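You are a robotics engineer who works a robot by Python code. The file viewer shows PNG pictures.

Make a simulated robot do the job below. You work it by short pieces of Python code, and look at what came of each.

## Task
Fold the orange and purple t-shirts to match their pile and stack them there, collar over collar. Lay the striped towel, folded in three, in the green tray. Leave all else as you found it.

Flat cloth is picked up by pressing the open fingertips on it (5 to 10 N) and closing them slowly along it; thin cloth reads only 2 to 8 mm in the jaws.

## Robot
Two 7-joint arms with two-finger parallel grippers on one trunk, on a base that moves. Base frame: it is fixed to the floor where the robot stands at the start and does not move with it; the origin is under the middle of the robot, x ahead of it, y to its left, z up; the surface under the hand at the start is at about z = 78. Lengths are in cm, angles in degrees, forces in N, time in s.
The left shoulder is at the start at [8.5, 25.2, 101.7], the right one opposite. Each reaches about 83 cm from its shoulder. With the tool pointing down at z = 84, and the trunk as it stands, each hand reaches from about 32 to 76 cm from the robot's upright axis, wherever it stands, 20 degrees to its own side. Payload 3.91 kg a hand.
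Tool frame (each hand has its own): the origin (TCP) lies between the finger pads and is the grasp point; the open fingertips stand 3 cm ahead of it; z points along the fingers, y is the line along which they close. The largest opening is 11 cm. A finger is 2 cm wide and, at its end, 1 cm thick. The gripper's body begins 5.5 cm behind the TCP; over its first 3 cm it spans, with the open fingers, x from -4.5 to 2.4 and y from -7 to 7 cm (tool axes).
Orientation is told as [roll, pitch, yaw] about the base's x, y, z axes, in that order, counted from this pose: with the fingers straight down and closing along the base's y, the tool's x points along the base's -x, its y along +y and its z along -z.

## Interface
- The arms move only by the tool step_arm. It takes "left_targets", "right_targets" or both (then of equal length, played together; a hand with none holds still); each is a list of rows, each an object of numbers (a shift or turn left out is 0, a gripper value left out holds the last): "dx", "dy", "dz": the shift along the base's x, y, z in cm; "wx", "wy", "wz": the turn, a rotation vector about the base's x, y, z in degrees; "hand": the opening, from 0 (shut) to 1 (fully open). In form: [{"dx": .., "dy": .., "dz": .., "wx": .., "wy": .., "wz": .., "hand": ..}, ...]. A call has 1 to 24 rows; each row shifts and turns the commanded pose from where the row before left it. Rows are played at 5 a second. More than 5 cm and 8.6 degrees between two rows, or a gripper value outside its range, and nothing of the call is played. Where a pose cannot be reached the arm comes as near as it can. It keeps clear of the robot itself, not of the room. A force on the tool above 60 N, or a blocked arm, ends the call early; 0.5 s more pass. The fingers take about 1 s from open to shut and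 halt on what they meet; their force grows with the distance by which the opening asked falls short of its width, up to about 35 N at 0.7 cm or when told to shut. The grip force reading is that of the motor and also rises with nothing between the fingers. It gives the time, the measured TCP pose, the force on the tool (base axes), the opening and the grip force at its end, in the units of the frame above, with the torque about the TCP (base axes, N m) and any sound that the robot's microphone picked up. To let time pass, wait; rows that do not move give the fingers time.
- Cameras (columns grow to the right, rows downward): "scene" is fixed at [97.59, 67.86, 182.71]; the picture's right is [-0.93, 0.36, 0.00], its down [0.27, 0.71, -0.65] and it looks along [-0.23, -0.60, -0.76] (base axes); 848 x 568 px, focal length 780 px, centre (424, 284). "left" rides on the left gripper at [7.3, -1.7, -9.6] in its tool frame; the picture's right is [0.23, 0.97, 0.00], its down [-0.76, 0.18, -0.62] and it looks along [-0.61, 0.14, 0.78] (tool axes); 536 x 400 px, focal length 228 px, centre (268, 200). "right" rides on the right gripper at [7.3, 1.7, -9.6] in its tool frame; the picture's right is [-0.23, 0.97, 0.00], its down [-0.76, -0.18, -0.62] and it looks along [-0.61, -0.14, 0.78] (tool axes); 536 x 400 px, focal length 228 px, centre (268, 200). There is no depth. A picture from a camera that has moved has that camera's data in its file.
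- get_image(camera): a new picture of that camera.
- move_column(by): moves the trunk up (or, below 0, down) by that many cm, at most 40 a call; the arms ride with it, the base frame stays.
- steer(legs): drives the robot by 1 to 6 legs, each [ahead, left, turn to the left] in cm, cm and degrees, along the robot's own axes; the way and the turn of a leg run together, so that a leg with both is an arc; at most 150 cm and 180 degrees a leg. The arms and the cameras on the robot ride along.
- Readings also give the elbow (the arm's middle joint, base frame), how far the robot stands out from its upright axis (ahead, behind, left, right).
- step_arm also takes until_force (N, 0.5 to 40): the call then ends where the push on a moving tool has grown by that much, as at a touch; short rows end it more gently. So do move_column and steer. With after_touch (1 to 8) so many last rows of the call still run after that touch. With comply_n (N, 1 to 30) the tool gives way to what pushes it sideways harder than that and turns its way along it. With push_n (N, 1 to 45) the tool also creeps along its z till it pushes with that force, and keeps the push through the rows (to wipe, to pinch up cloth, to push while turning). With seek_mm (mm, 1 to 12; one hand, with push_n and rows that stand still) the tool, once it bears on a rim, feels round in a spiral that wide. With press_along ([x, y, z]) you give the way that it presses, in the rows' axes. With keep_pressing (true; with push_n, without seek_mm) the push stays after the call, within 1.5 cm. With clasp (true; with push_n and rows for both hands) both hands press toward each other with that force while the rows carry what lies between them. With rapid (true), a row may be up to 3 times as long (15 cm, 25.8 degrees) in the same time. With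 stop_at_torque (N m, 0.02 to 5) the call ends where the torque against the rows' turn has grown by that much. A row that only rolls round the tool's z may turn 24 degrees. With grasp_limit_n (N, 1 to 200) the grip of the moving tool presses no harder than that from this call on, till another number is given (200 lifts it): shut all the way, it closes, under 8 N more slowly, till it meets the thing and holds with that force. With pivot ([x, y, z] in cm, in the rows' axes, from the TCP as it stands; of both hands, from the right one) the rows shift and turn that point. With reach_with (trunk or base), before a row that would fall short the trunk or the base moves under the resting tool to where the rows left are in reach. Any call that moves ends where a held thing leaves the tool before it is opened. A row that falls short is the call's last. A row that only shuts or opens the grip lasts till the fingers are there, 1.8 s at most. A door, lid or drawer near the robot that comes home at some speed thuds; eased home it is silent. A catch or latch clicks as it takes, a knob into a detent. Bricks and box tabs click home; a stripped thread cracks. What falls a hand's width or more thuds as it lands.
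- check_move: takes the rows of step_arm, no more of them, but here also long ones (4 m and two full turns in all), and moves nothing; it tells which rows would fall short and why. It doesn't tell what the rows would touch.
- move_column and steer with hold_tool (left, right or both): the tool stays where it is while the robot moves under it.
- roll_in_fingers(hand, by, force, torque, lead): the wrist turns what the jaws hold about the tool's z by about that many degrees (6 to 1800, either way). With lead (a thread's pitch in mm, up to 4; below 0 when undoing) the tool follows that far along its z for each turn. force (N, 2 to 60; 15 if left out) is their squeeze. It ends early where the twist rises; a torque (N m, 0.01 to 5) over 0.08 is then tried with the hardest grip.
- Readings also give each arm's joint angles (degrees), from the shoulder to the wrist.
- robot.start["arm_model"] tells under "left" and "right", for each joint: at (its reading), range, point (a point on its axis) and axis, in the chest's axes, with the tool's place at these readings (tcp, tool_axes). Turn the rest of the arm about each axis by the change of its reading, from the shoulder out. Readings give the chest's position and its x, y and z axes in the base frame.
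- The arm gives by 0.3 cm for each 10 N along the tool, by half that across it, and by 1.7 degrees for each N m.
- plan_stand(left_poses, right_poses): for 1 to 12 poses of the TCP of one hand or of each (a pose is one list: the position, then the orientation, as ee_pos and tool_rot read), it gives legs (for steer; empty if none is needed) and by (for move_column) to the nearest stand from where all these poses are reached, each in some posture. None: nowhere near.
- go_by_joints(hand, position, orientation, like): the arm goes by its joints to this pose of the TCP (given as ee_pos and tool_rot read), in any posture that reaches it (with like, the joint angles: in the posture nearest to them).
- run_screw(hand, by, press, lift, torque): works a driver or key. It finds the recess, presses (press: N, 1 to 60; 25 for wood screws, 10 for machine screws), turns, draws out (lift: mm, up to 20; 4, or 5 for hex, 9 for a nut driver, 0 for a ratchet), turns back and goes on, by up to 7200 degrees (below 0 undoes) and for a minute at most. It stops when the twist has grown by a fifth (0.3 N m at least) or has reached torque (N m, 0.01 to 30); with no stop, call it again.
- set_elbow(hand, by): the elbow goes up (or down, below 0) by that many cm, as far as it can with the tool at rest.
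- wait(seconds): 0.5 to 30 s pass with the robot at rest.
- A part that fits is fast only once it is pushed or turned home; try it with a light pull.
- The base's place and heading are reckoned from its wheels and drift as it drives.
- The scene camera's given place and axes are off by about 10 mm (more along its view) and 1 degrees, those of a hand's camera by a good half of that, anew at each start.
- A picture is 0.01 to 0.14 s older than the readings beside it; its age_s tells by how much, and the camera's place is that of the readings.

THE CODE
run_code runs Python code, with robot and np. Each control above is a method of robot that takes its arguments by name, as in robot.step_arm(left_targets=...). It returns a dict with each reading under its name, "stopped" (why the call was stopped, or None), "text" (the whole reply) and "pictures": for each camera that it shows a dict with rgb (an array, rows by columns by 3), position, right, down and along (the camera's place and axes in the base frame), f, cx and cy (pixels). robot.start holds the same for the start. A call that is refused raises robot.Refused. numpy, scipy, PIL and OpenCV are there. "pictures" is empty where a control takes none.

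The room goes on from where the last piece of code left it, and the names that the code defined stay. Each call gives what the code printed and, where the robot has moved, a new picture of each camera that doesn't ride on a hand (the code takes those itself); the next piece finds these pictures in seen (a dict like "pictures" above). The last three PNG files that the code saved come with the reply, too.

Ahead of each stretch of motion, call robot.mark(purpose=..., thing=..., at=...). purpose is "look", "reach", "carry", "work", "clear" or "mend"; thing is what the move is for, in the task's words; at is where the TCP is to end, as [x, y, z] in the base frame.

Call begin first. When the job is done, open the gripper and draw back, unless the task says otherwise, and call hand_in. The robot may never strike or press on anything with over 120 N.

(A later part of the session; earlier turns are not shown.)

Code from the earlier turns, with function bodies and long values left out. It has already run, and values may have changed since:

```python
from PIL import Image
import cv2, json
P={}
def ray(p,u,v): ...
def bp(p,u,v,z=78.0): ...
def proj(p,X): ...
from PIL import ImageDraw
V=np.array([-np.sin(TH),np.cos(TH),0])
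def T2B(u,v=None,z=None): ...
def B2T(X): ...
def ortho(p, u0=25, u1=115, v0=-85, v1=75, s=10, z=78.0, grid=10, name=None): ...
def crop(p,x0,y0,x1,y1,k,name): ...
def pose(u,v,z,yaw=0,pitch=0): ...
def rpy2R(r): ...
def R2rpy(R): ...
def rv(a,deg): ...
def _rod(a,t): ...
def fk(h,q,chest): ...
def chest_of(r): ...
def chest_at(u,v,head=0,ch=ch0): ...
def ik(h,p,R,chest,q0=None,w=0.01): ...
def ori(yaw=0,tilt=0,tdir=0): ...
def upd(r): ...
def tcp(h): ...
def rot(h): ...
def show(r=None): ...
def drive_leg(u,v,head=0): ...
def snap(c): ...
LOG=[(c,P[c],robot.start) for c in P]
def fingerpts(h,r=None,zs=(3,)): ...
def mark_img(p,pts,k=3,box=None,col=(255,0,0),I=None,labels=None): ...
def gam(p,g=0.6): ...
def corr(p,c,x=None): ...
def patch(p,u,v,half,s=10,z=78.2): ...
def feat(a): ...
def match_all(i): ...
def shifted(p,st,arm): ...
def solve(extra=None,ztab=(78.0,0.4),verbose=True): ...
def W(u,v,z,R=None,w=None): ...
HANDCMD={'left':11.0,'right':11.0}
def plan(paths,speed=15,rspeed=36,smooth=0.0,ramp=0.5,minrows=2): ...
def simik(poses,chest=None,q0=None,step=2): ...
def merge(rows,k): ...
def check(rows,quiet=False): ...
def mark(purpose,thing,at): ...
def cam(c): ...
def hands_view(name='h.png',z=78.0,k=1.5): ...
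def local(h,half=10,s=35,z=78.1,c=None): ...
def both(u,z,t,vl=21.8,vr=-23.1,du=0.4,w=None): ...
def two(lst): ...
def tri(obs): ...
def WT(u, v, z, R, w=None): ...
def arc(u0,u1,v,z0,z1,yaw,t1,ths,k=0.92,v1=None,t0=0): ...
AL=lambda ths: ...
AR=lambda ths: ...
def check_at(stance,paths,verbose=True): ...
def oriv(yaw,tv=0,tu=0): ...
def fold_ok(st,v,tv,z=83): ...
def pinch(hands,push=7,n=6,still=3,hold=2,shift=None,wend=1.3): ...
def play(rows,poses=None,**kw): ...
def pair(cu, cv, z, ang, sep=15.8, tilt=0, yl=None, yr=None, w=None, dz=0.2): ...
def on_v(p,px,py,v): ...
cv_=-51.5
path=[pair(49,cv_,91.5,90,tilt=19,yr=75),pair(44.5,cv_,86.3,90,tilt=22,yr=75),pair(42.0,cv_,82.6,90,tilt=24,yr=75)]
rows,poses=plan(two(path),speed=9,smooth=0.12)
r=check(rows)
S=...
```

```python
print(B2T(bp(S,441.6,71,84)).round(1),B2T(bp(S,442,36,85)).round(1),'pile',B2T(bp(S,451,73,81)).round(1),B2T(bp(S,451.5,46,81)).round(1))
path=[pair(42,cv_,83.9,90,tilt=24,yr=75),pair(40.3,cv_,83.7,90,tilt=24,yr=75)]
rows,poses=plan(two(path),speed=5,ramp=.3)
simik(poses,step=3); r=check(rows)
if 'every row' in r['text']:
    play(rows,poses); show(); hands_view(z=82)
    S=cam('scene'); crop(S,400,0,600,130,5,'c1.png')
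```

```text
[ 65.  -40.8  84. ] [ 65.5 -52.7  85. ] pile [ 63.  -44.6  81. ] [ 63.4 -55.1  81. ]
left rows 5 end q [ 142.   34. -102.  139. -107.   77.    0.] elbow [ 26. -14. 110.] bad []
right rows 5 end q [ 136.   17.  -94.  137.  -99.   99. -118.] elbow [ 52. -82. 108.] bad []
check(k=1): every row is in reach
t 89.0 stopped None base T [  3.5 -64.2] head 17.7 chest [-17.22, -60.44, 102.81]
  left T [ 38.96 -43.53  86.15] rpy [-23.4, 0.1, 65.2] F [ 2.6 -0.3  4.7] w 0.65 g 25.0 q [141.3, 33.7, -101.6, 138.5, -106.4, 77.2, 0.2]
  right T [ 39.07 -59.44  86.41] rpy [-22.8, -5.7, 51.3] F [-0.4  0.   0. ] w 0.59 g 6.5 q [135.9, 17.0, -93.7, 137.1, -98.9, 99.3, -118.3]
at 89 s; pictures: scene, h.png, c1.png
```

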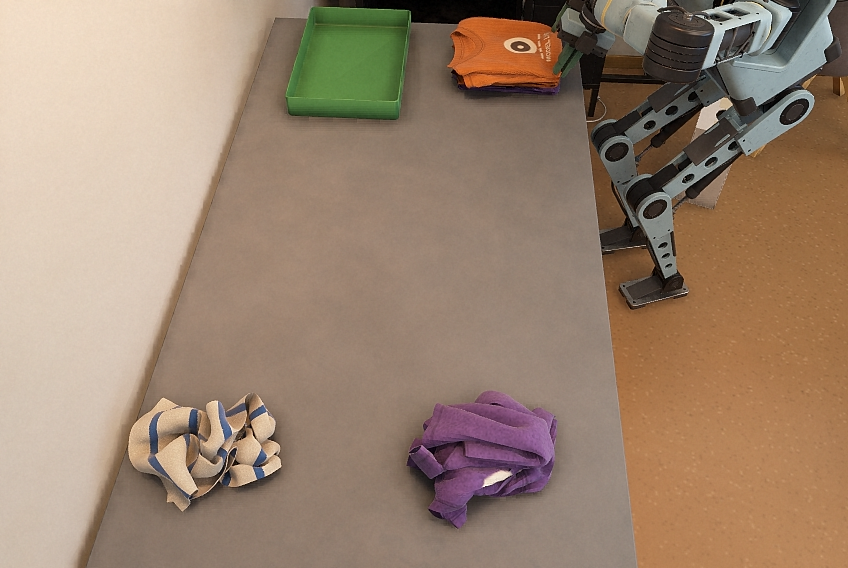

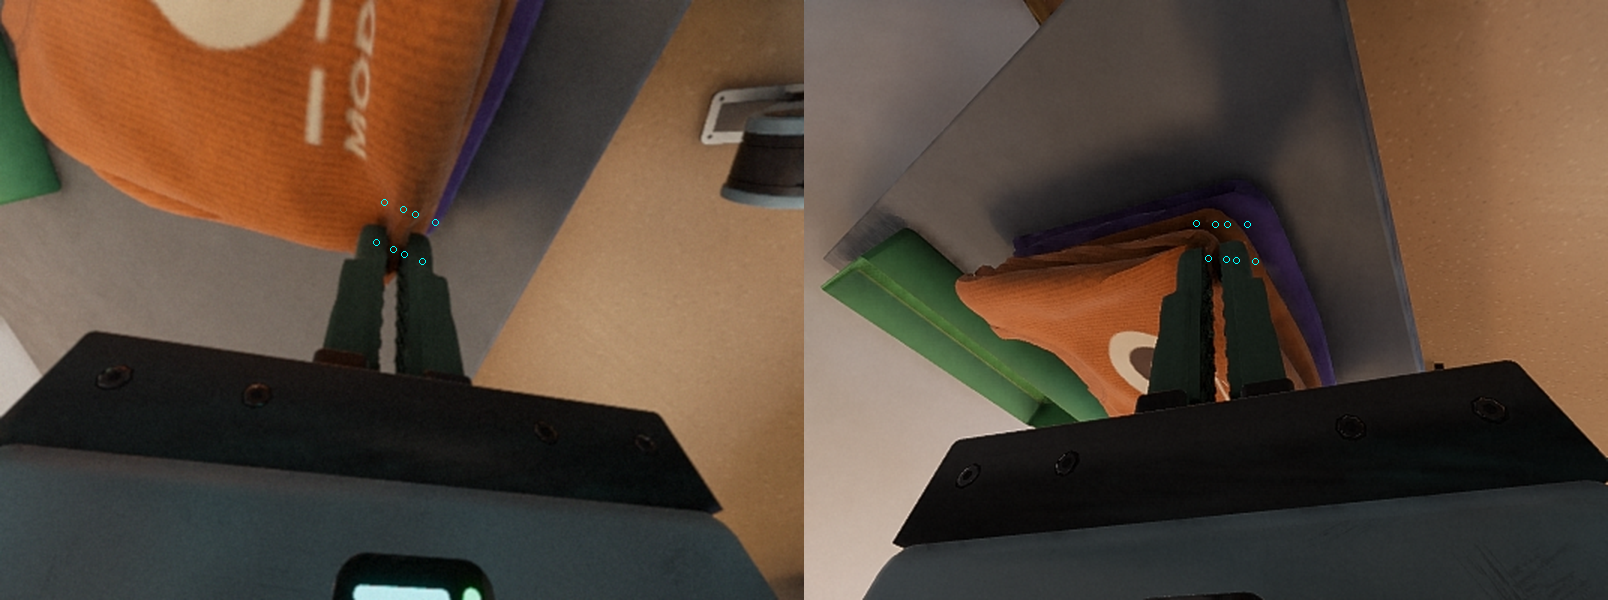

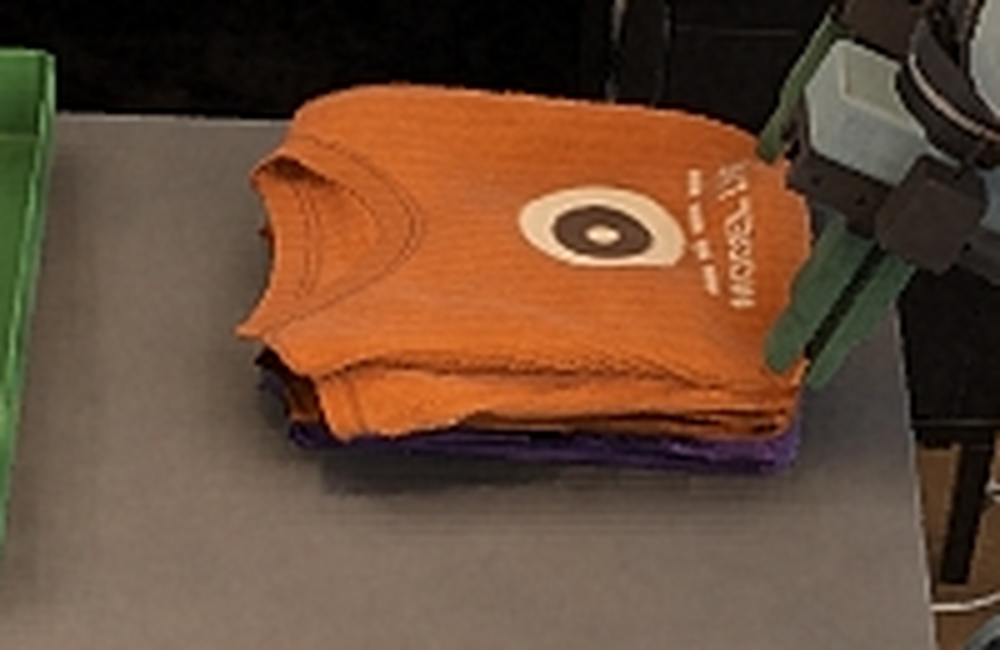

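```python
mark('clear','orange t-shirt',T2B(48,-42,100))
path=[pair(40.2,cv_,84.5,90,tilt=24,yr=75,w=3),pair(39.5,cv_,88,90,tilt=15,yr=70,w=3.5)]
path.append((WT(46,-41,98,ori(30),5),WT(46,-63,98,ori(0),5)))
rows,poses=plan(two(path),speed=[6,10,16],ramp=.3,rspeed=40)
simik(poses,step=3); r=check(rows)
if 'every row' in r['text']:
    play(rows,poses); show(); hands_view(z=82)
    S=cam('scene'); crop(S,400,0,600,130,5,'c1.png')
    a=np.array(ortho(corr(P['left'],'left'),32,72,-70,-34,s=20,z=84,grid=2)); b=np.array(ortho(corr(P['right'],'right'),32,72,-70,-34,s=20,z=84,grid=2))
    Image.fromarray(np.hstack([a,b])).save('o0.png')
```

```text
left rows 14 end q [145.  26. -84.  99. -69. 101. -92.] elbow [ 28. -17. 113.] bad []
right rows 14 end q [147.  34. -81. 115. -64. 101. -78.] elbow [ 50. -93. 113.] bad []
check(k=1): every row is in reach
t 92.5 stopped None base T [  3.5 -64.2] head 17.7 chest [-17.25, -60.43, 102.91]
  left T [ 45.95 -41.06 100.87] rpy [0.3, 0.1, 4.6] F [ 0.3 -0.2 -0.2] w 4.98 g 0.0 q [146.5, 26.3, -86.1, 99.0, -68.3, 100.3, -92.9]
  right T [ 45.9  -62.93 101.05] rpy [0.0, -0.2, -24.8] F [-0.6  0.2 -0.3] w 5.12 g 0.0 q [146.3, 33.9, -80.9, 114.8, -64.7, 101.0, -77.6]
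at 93 s; pictures: scene, h.png, c1.png, o0.png
```

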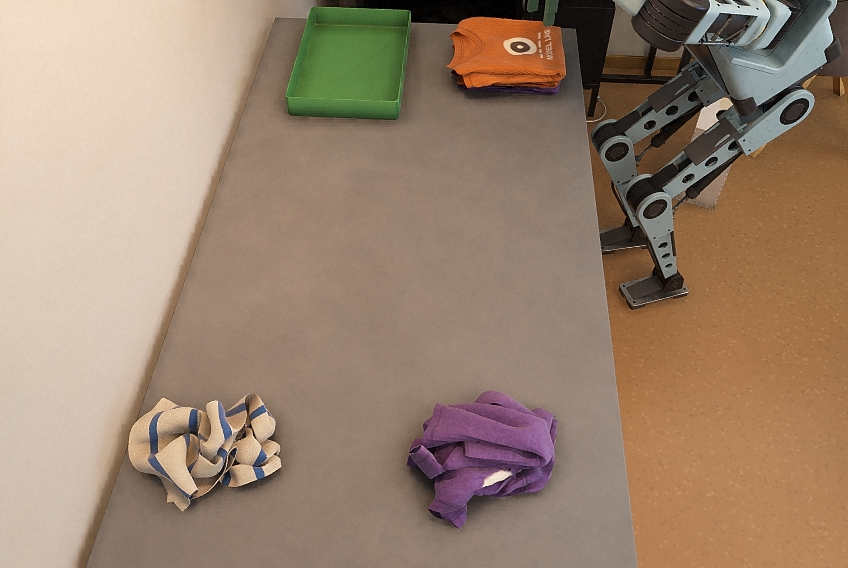

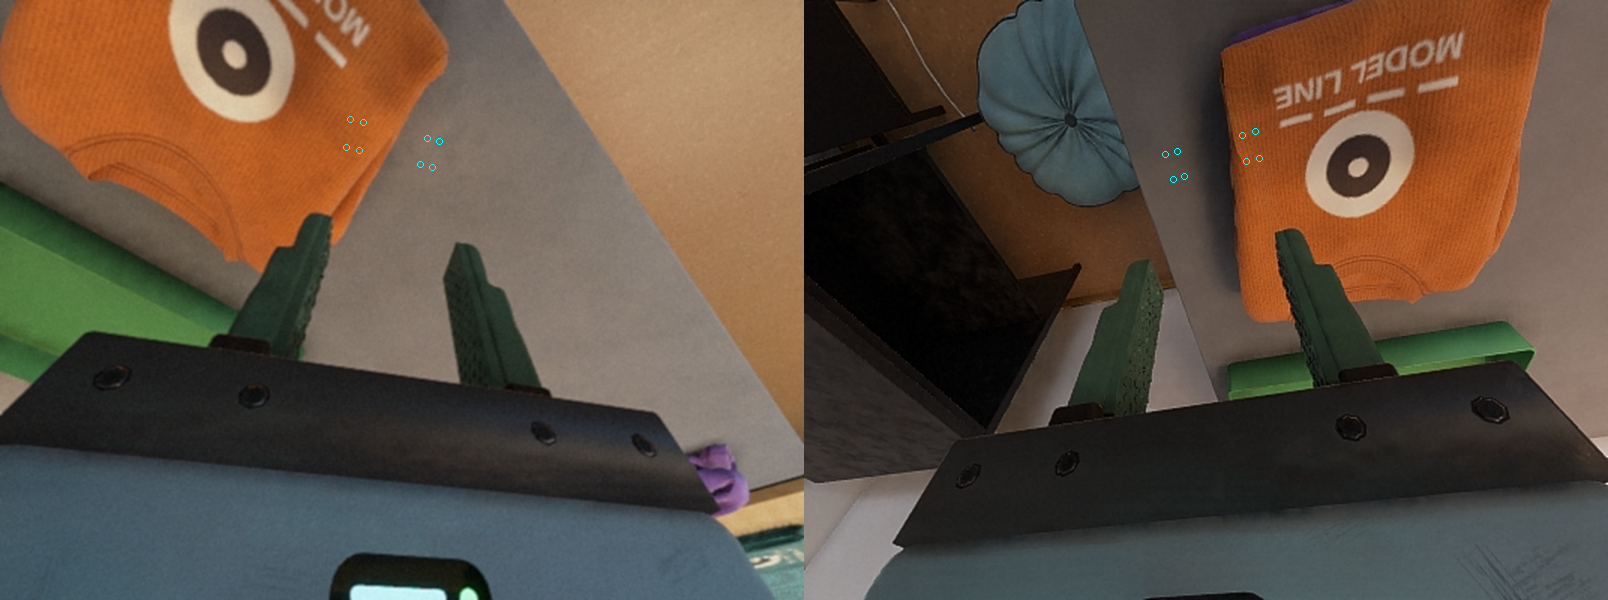

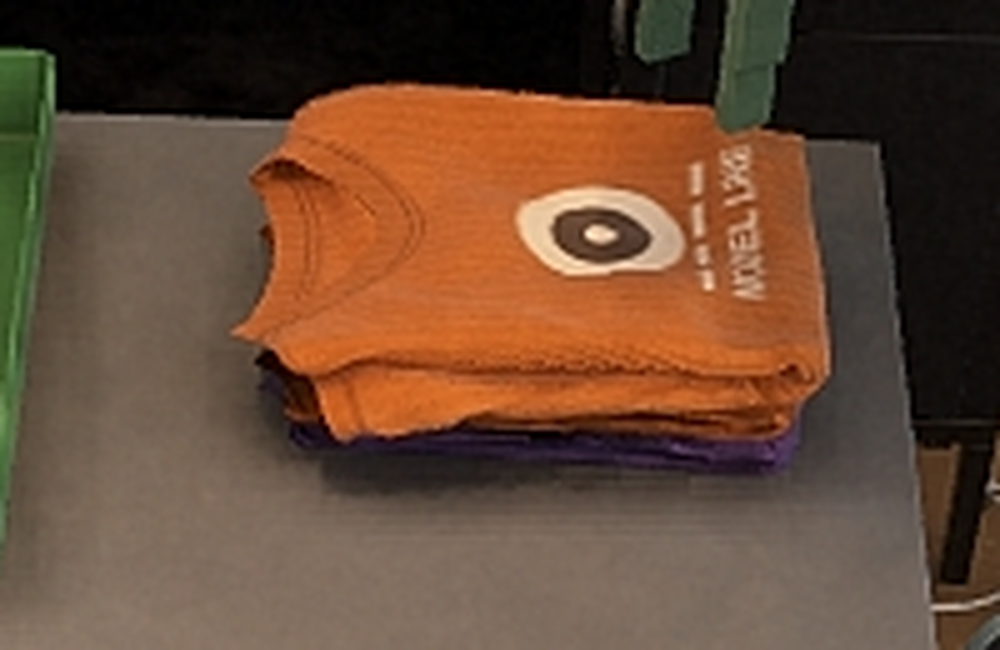

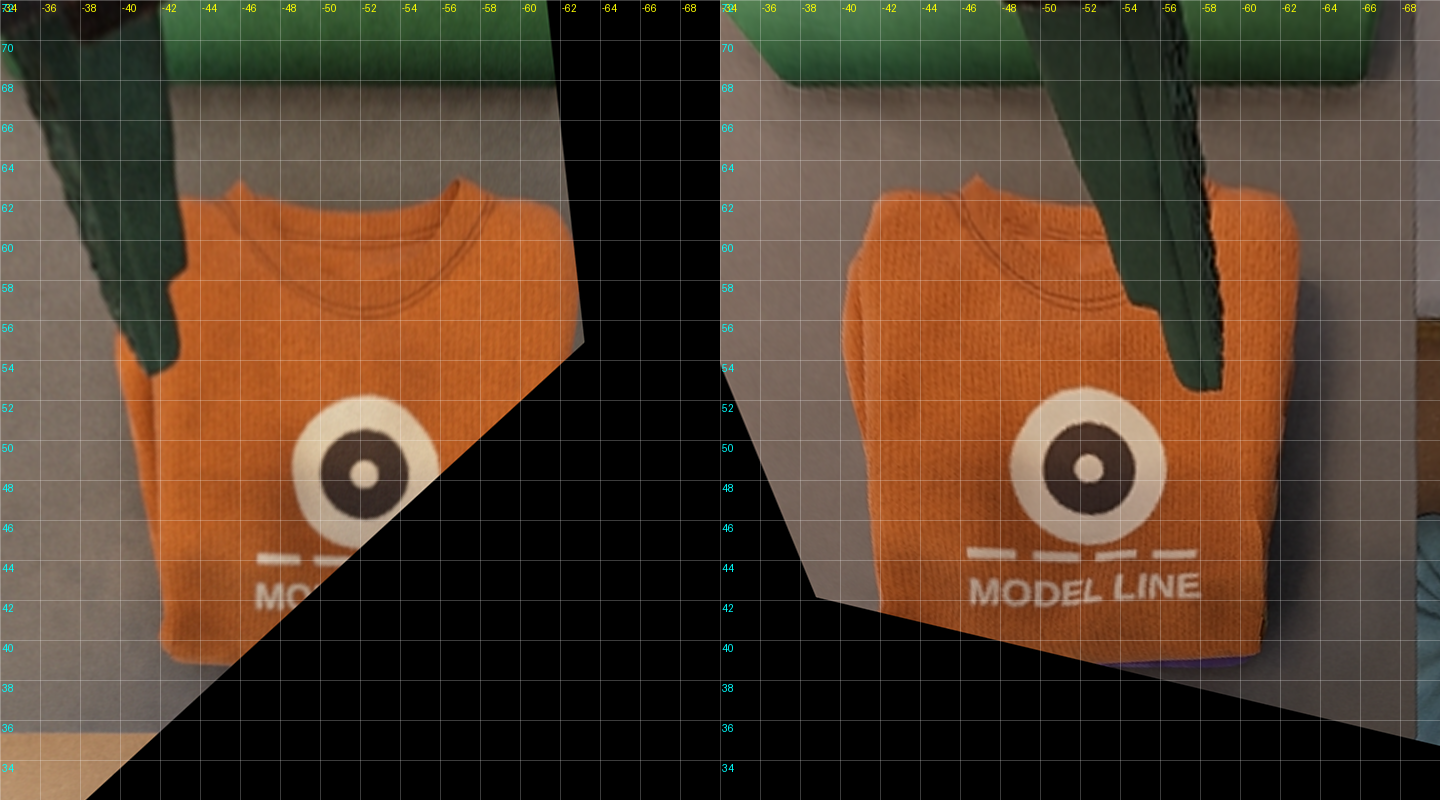

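```python
mark('reach','purple t-shirt',T2B(60,42,85))
leg=drive_leg(9,41,0); print(leg)
r=upd(robot.steer(legs=[leg])); print(r['stopped']); show()
S=cam('scene'); L=cam('left'); Rr=cam('right')
def big(p,name,k=3,g=0.75,box=None):
    I=mark_img(gam(p,g),[],k=k,box=box)
    x0,y0,x1,y1=box or (0,0,p['rgb'].shape[1],p['rgb'].shape[0]); d=ImageDraw.Draw(I,'RGBA')
    st=20 if k>=4 else 50
    for x in range(-(-x0//st)*st,x1,st): d.line([((x-x0)*k,0),((x-x0)*k,8)],fill=(255,255,0,255)); d.text(((x-x0)*k+2,8),str(x),fill=(255,255,0,255))
    for y in range(-(-y0//st)*st,y1,st): d.line([(0,(y-y0)*k),(8,(y-y0)*k)],fill=(0,255,255,255)); d.text((10,(y-y0)*k-4),str(y),fill=(0,255,255,255))
    if name: I.save(name)
    return I
big(L,'l.png',3,box=(0,0,536,300)); big(Rr,'r.png',3,box=(0,0,536,300))
```

```text
[21.680920449427052, 103.46795190154978, -17.7]
None
t 102.3 stopped None base T [ 8.3 44.8] head -0.5 chest [32.27, 34.01, 102.91]
  left T [ 55.81  53.32 100.86] rpy [0.4, 0.0, -13.2] F [-0.  -0.2  0. ] w 4.98 g 0.1 q [146.5, 26.4, -86.1, 99.0, -68.3, 100.2, -92.9]
  right T [ 49.06  32.52 101.01] rpy [-0.1, -0.2, -42.7] F [-0.5  0.2 -0.5] w 5.12 g 0.0 q [146.2, 33.9, -80.9, 114.8, -64.7, 101.0, -77.7]
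at 102 s; pictures: scene, l.png, r.png
```

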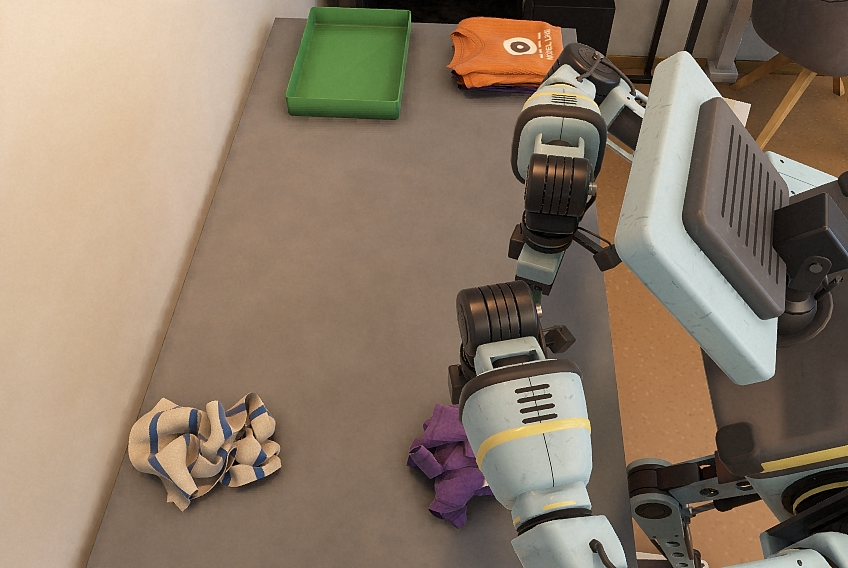

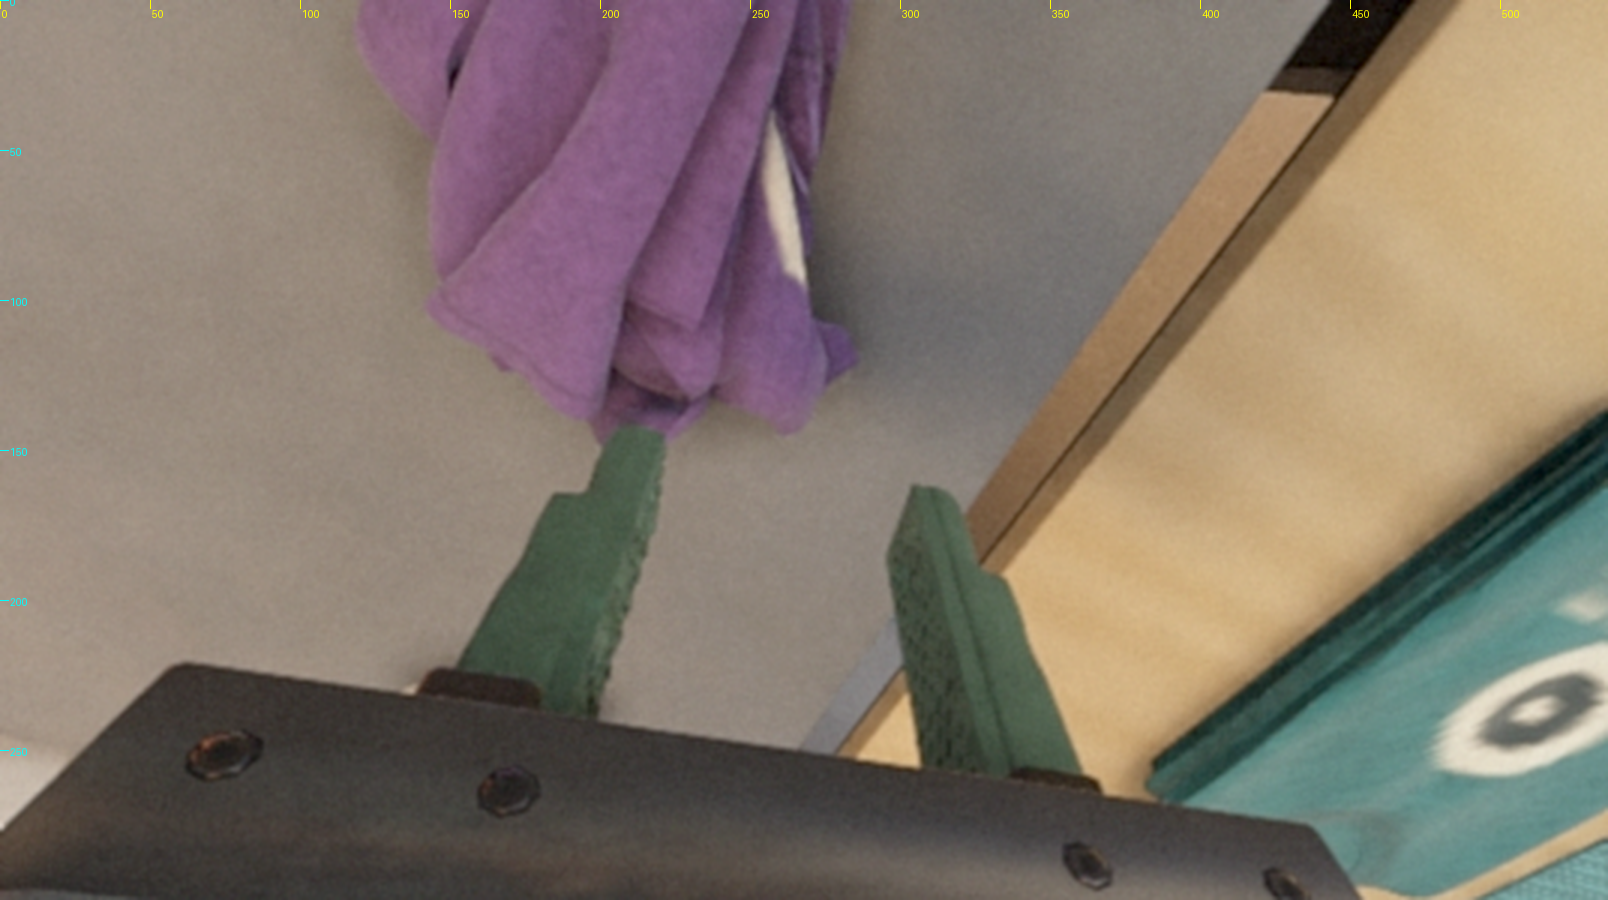

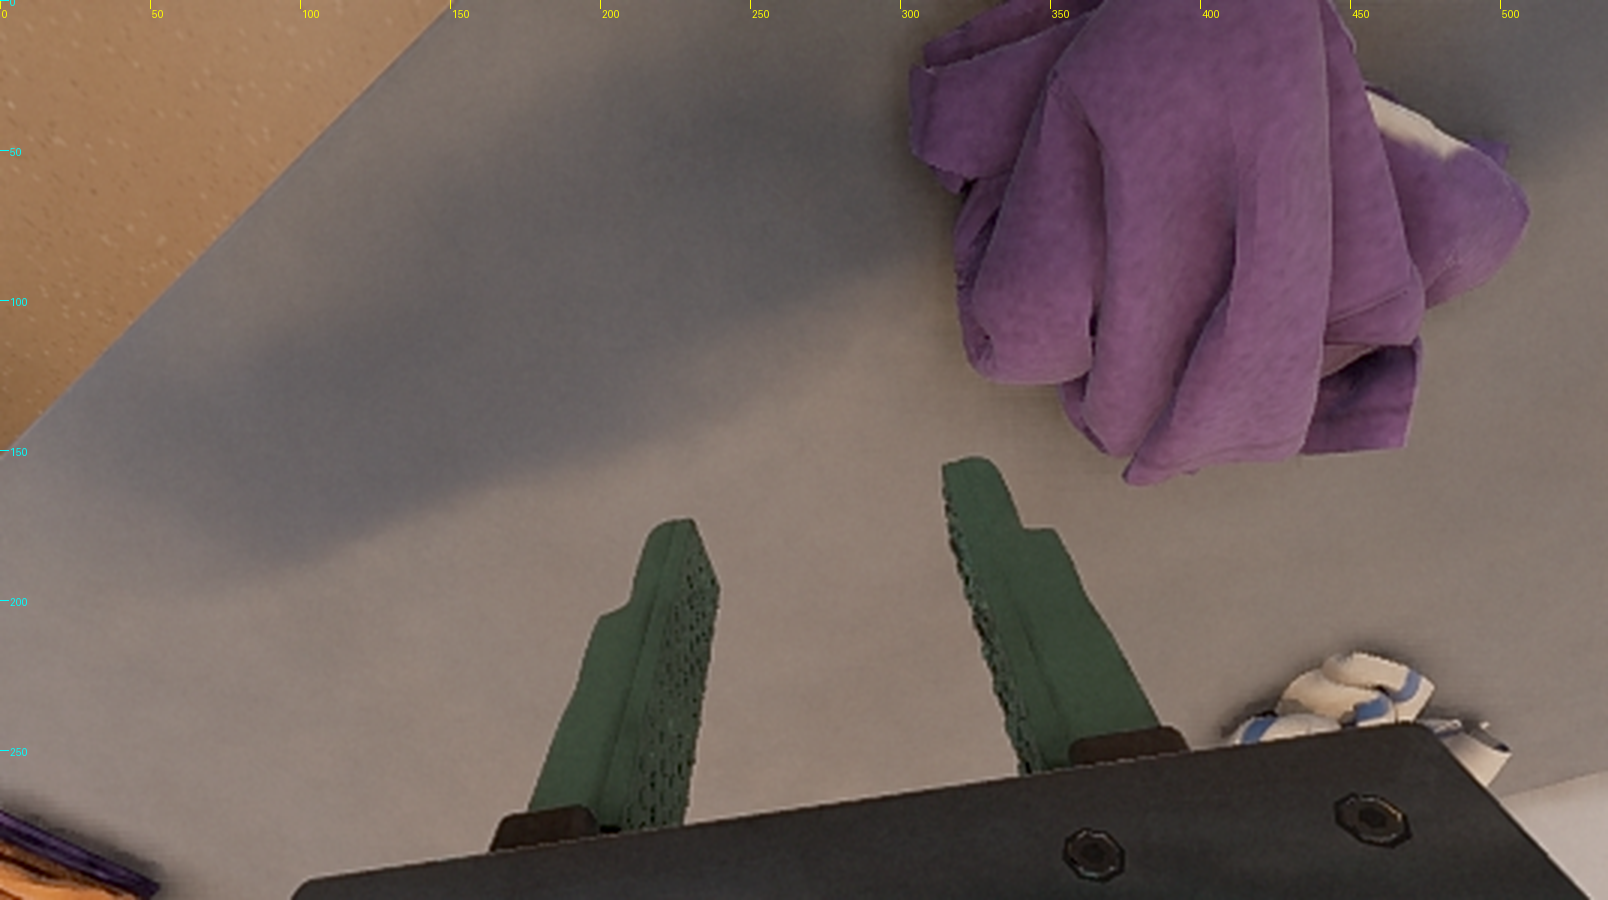

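```python
Sp=corr(LOG[0][1],'scene')
print('A',tri([(L,142,103),(Rr,376,159)]),tri([(L,142,103),(Rr,376,159),(Sp,437.9,403.6)]))
print('B',tri([(L,232,108),(Rr,470,96)]),tri([(L,232,108),(Rr,470,96),(Sp,465.7,456.4)]))
print('A2',tri([(L,197,139),(Rr,434,149)]),tri([(L,197,139),(Rr,434,149),(Sp,422.5,443)]))
# average several stills for less grain
def avg(c,n=6):
    ps=[robot.get_image(camera=c)['pictures'][c] for i in range(n)]
    p=dict(ps[0]); p['rgb']=np.mean([q['rgb'] for q in ps],0).round().astype(np.uint8); return corr(p,c)
def enh(p,box,k,name=None,clip=3.0):
    x0,y0,x1,y1=box; a=cv2.resize(p['rgb'][y0:y1,x0:x1],None,fx=k,fy=k,interpolation=cv2.INTER_CUBIC)
    lab=cv2.cvtColor(a,cv2.COLOR_RGB2LAB); lab[...,0]=cv2.createCLAHE(clipLimit=clip,tileGridSize=(4,4)).apply(lab[...,0]); a=cv2.cvtColor(lab,cv2.COLOR_LAB2RGB)
    I=Image.fromarray(a); d=ImageDraw.Draw(I); st=10 if k>=7 else 20 if k>=3 else 50
    for x in range(-(-x0//st)*st,x1,st): d.line([((x-x0+.5)*k,0),((x-x0+.5)*k,8)],fill=(255,255,0)); d.text(((x-x0+.5)*k+2,8),str(x),fill=(255,255,0))
    for y in range(-(-y0//st)*st,y1,st): d.line([(0,(y-y0+.5)*k),(8,(y-y0+.5)*k)],fill=(0,255,255)); d.text((10,(y-y0+.5)*k-4),str(y),fill=(0,255,255))
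    if name: I.save(name)
    return I
L=avg('left'); Rr=avg('right')
enh(L,(110,0,300,160),6,'l.png'); enh(Rr,(295,0,520,175),6,'r.png')
sc=[corr(p,'scene') for c,p,r in LOG if c=='scene']
Sa=dict(sc[0]); Sa['rgb']=np.mean([sc[i]['rgb'] for i in(0,1,2,3)],0).round().astype(np.uint8)
enh(Sa,(395,380,570,535),7,'c1.png')
```

```text
A (array([62. , 41. , 82.8]), array([0.06, 0.06])) (array([61.7, 41.1, 83.1]), array([0.11, 0.24, 0.32]))
B (array([57.5, 50.4, 85.8]), array([0.24, 0.24])) (array([57.5, 50.6, 85.4]), array([0.13, 0.43, 0.38]))
A2 (array([63.8, 47.6, 83.2]), array([0.32, 0.32])) (array([63.6, 47.8, 83.3]), array([0.13, 0.51, 0.39]))
at 102 s; pictures: l.png, r.png, c1.png
```

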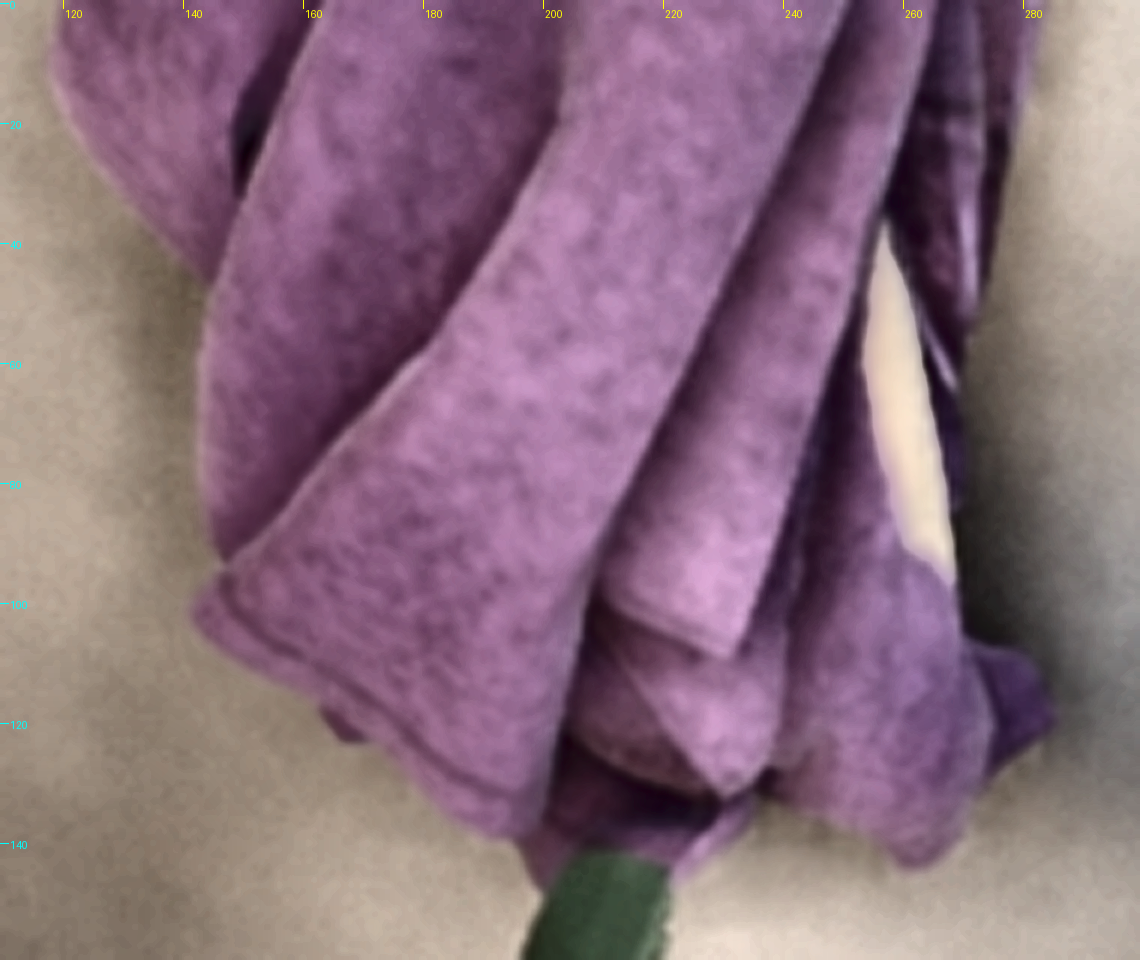

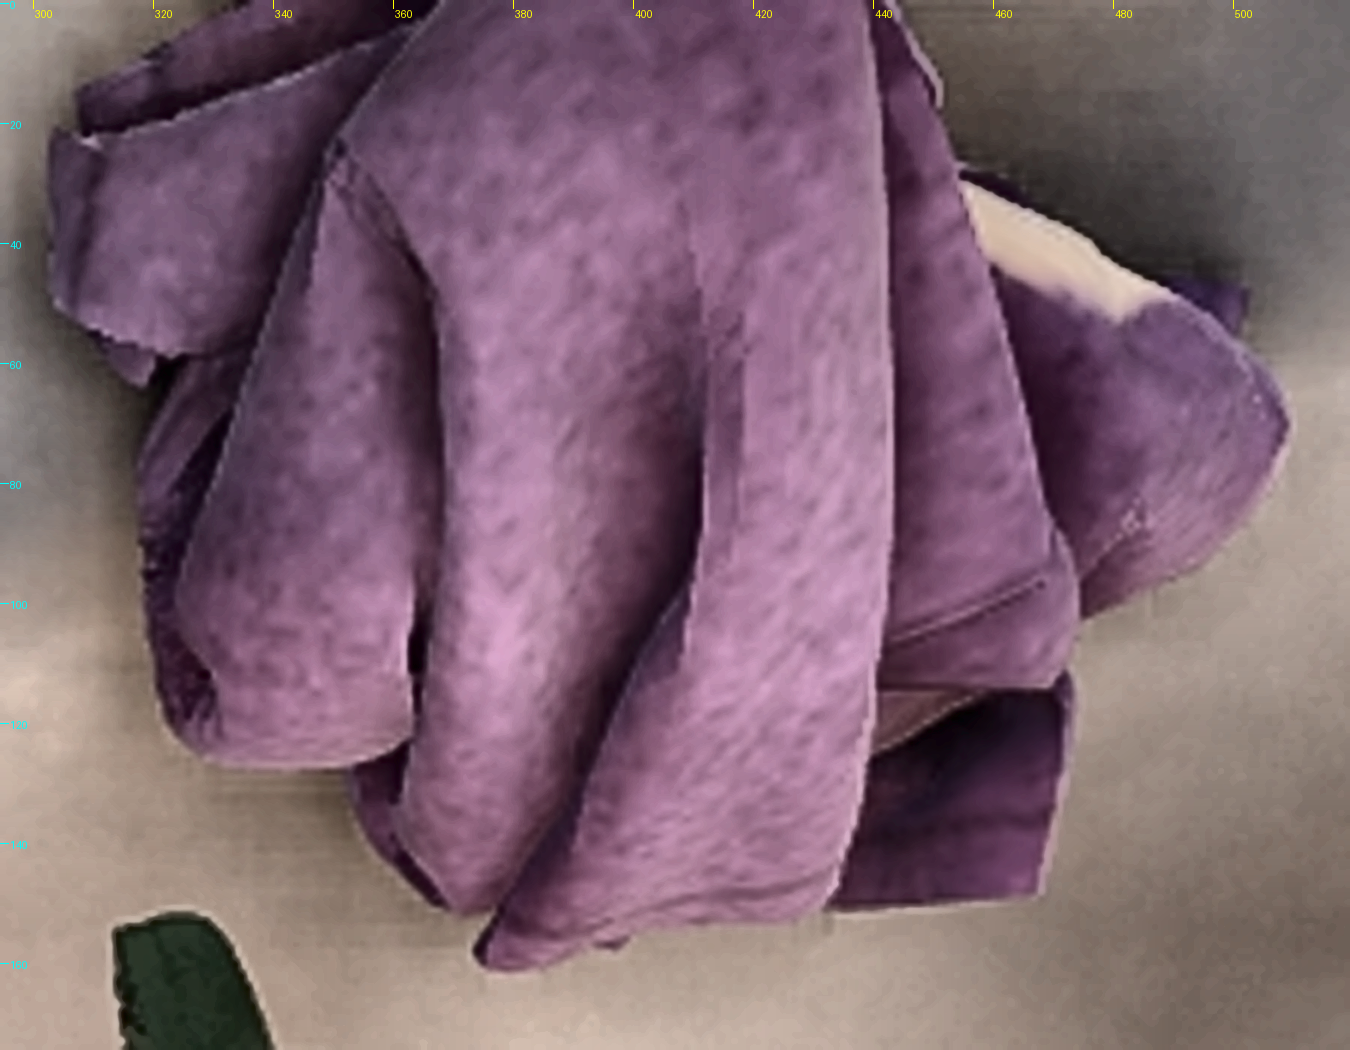

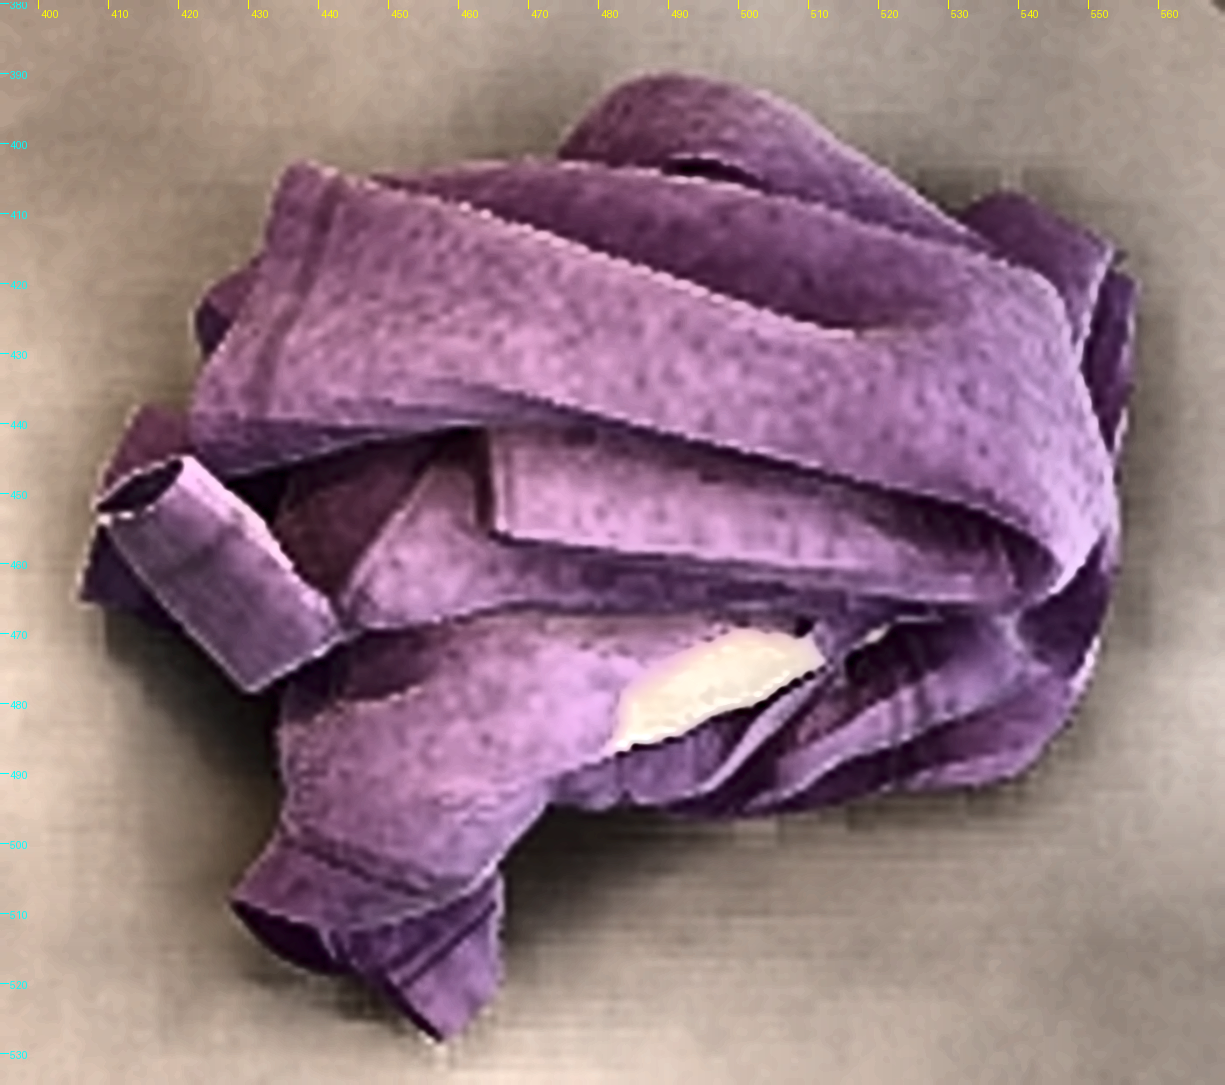

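```python
print('band2',tri([(L,145,85),(Rr,366,146)]))
rows,poses=plan({'left':[W(50,66,100,ori(20),5),W(46,70,97,ori(20),5)],'right':[W(58,39,95,ori(-15),5),WT(61.7,41.8,87.5,ori(-15),4.5)]},speed=16,smooth=0.15)
simik(poses,step=3); r=check(rows)
if 'every row' in r['text']:
    mark('reach','purple t-shirt',T2B(61.7,41.8,85))
    play(rows,poses); show()
    Rr=avg('right',3); S=cam('scene')
    f=fingerpts('right'); f[:,2]=82.5
    I=enh(Rr,(130,0,480,260),4,clip=2); mark_img(Rr,f,k=4,box=(130,0,480,260),I=I,col=(0,255,255)); mark_img(Rr,[T2B(62,41,82.8),T2B(63.8,47.6,83.2)],k=4,box=(130,0,480,260),I=I).save('r.png')
```

```text
band2 (array([60.4, 40.6, 81.3]), array([0.02, 0.02]))
left rows 9 end q [147.  62. -86. 130. -66. 101. -89.] elbow [ 34.  97. 109.] bad []
right rows 9 end q [135.  14. -91.  85. -80.  93. -94.] elbow [ 49.  14. 108.] bad []
check(k=1): every row is in reach
t 104.6 stopped None base T [ 8.3 44.8] head -0.5 chest [32.27, 34.05, 102.97]
  left T [45.96 69.99 96.96] rpy [0.0, -0.2, -5.2] F [ 0.3 -0.4 -0.2] w 4.98 g 0.1 q [145.6, 61.7, -84.4, 130.3, -66.8, 101.5, -88.6]
  right T [61.74 41.75 90.49] rpy [0.3, 0.0, -40.2] F [-0.6  0.2  0. ] w 4.71 g 0.0 q [133.9, 14.6, -89.3, 85.7, -81.4, 93.3, -93.6]
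at 105 s; pictures: scene, r.png
```

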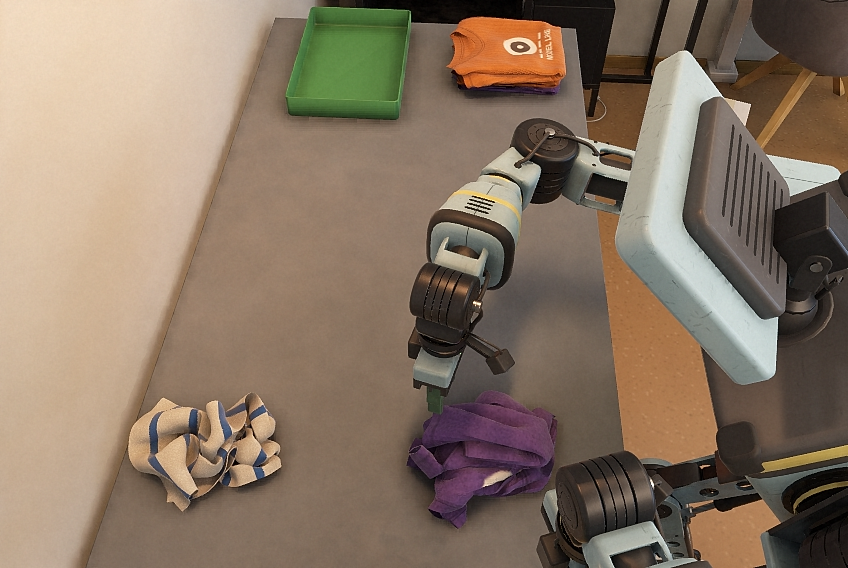

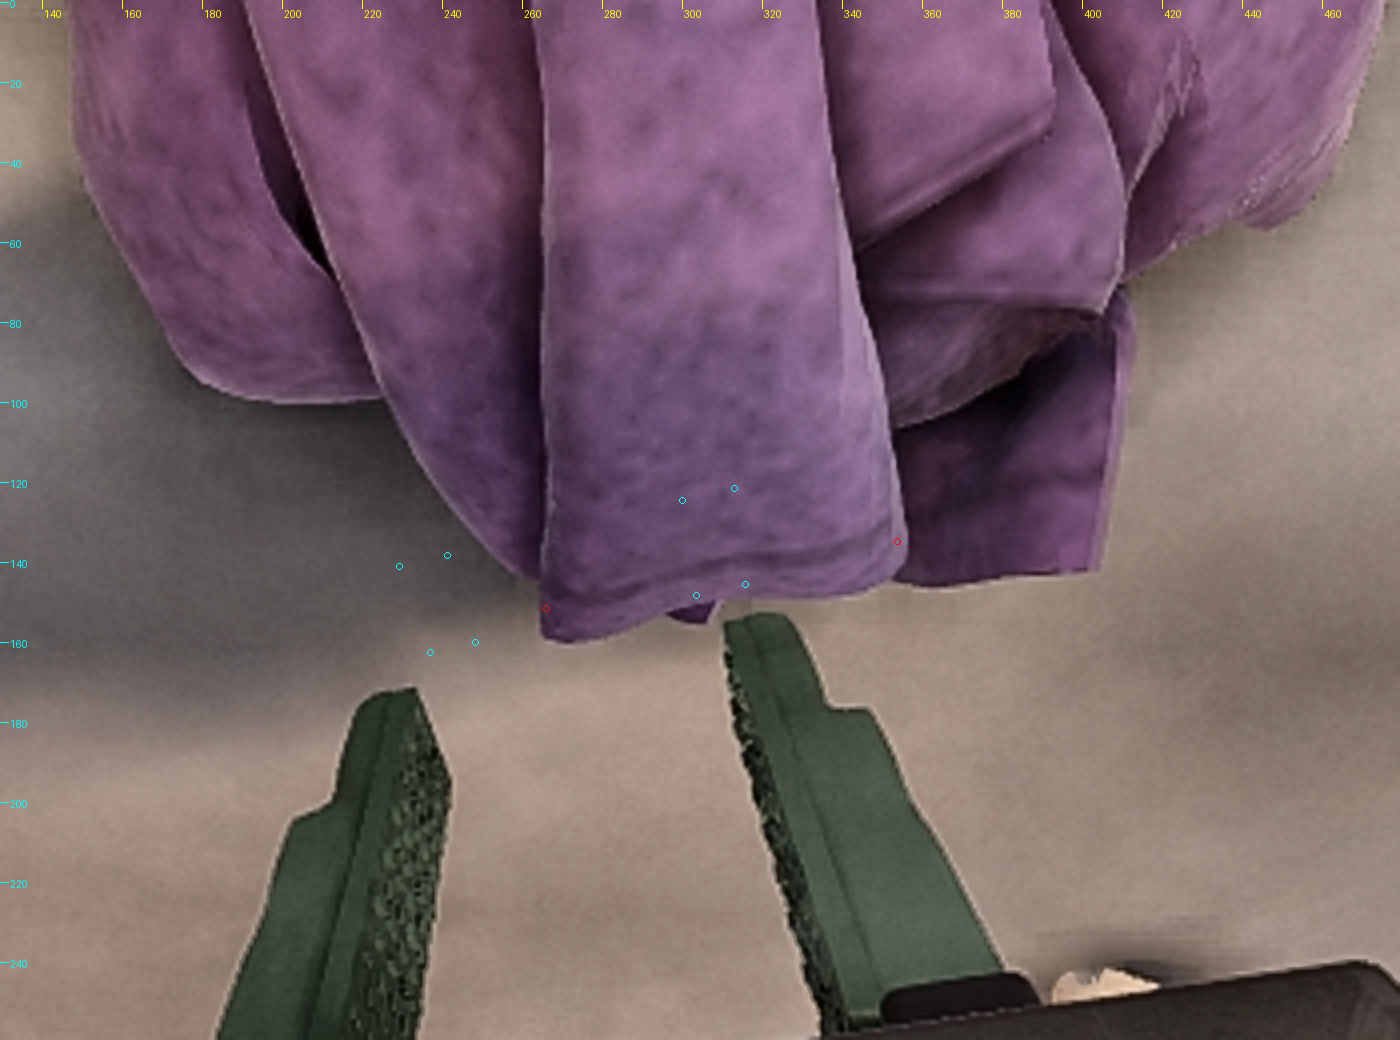

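```python
rows,poses=plan({'right':[WT(61.7,41.7,81.0,ori(-15),4.6)]},speed=9,ramp=.3)
play(rows,poses)
def shut(hands,n=4):
    return play({h:[dict(hand=float(w/11)) for w in np.linspace(HANDCMD[h],1.5,n)[1:]]+[dict(hand=0.0)]*3 for h in hands})
shut(['right']); show()
Rr=avg('right',2); enh(Rr,(130,0,480,260),3,'r.png',clip=2)
```

```text
t 117.7 stopped None base T [ 8.3 44.8] head -0.5 chest [32.27, 34.05, 103.0]
  left T [45.98 69.98 96.97] rpy [0.0, -0.2, -5.2] F [ 0.2 -0.1 -0.4] w 4.98 g 0.1 q [145.6, 61.6, -84.4, 130.2, -66.8, 101.5, -88.6]
  right T [61.66 41.72 84.05] rpy [-0.2, -0.2, -39.7] F [-0.5 -0.1  0. ] w 0.63 g 6.4 q [129.0, 14.8, -93.8, 87.3, -85.9, 87.7, -93.1]
at 118 s; pictures: scene, r.png
```

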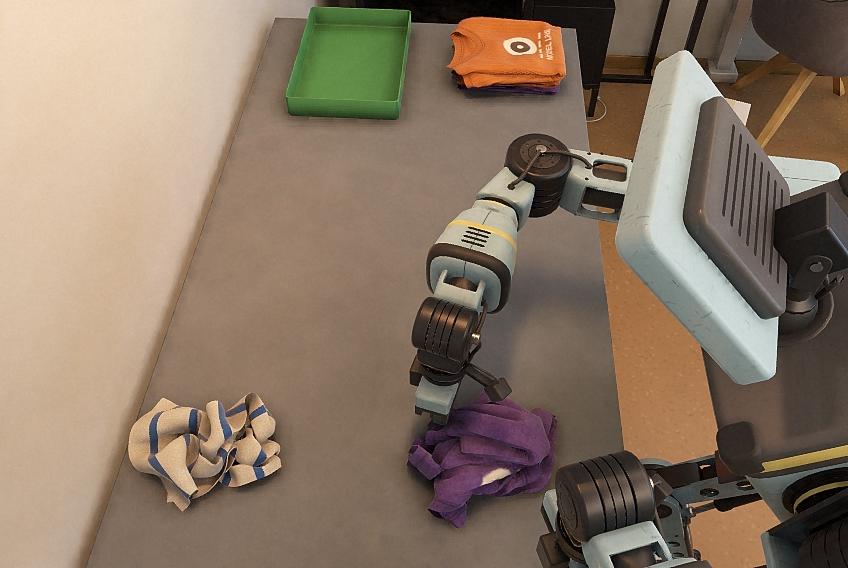

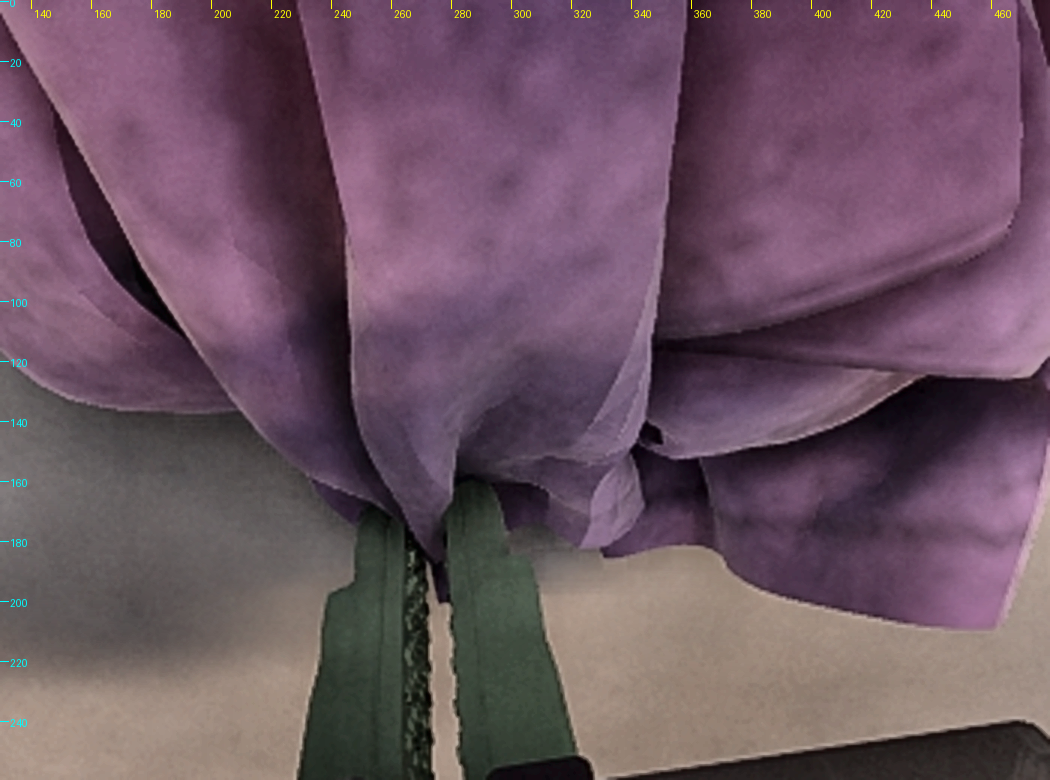

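```python
rows,poses=plan({'right':[WT(61,42,95,ori(-15,10,0)),WT(64,42,118,ori(-10,45,0)),WT(70,40,140,ori(0,80,0))]},speed=22,smooth=.2)
simik(poses,step=3); r=check(rows)
if 'every row' in r['text']:
    mark('work','purple t-shirt',T2B(67,40,140))
    play(rows,poses); show()
    S=cam('scene'); enh(S,(200,60,560,520),3,'c1.png',clip=2); hands_view()
```

```text
right rows 16 end q [ 168.    9.  -73.   67. -127.   84. -126.] elbow [ 40.  17. 125.] bad []
check(k=1): every row is in reach
t 122.5 stopped None base T [ 8.3 44.8] head -0.5 chest [32.29, 34.02, 102.9]
  left T [46.   69.97 96.96] rpy [0.1, -0.2, -5.2] F [ 0.5 -0.1 -0.6] w 4.98 g 0.1 q [145.7, 61.6, -84.3, 130.1, -66.6, 101.6, -88.6]
  right T [ 67.1   40.02 140.47] rpy [0.4, -79.8, -25.2] F [-1.5 -0.1 -1.7] w 0.62 g 5.8 q [165.3, 8.0, -67.9, 66.9, -131.0, 86.7, -127.8]
at 123 s; pictures: scene, c1.png, h.png
```

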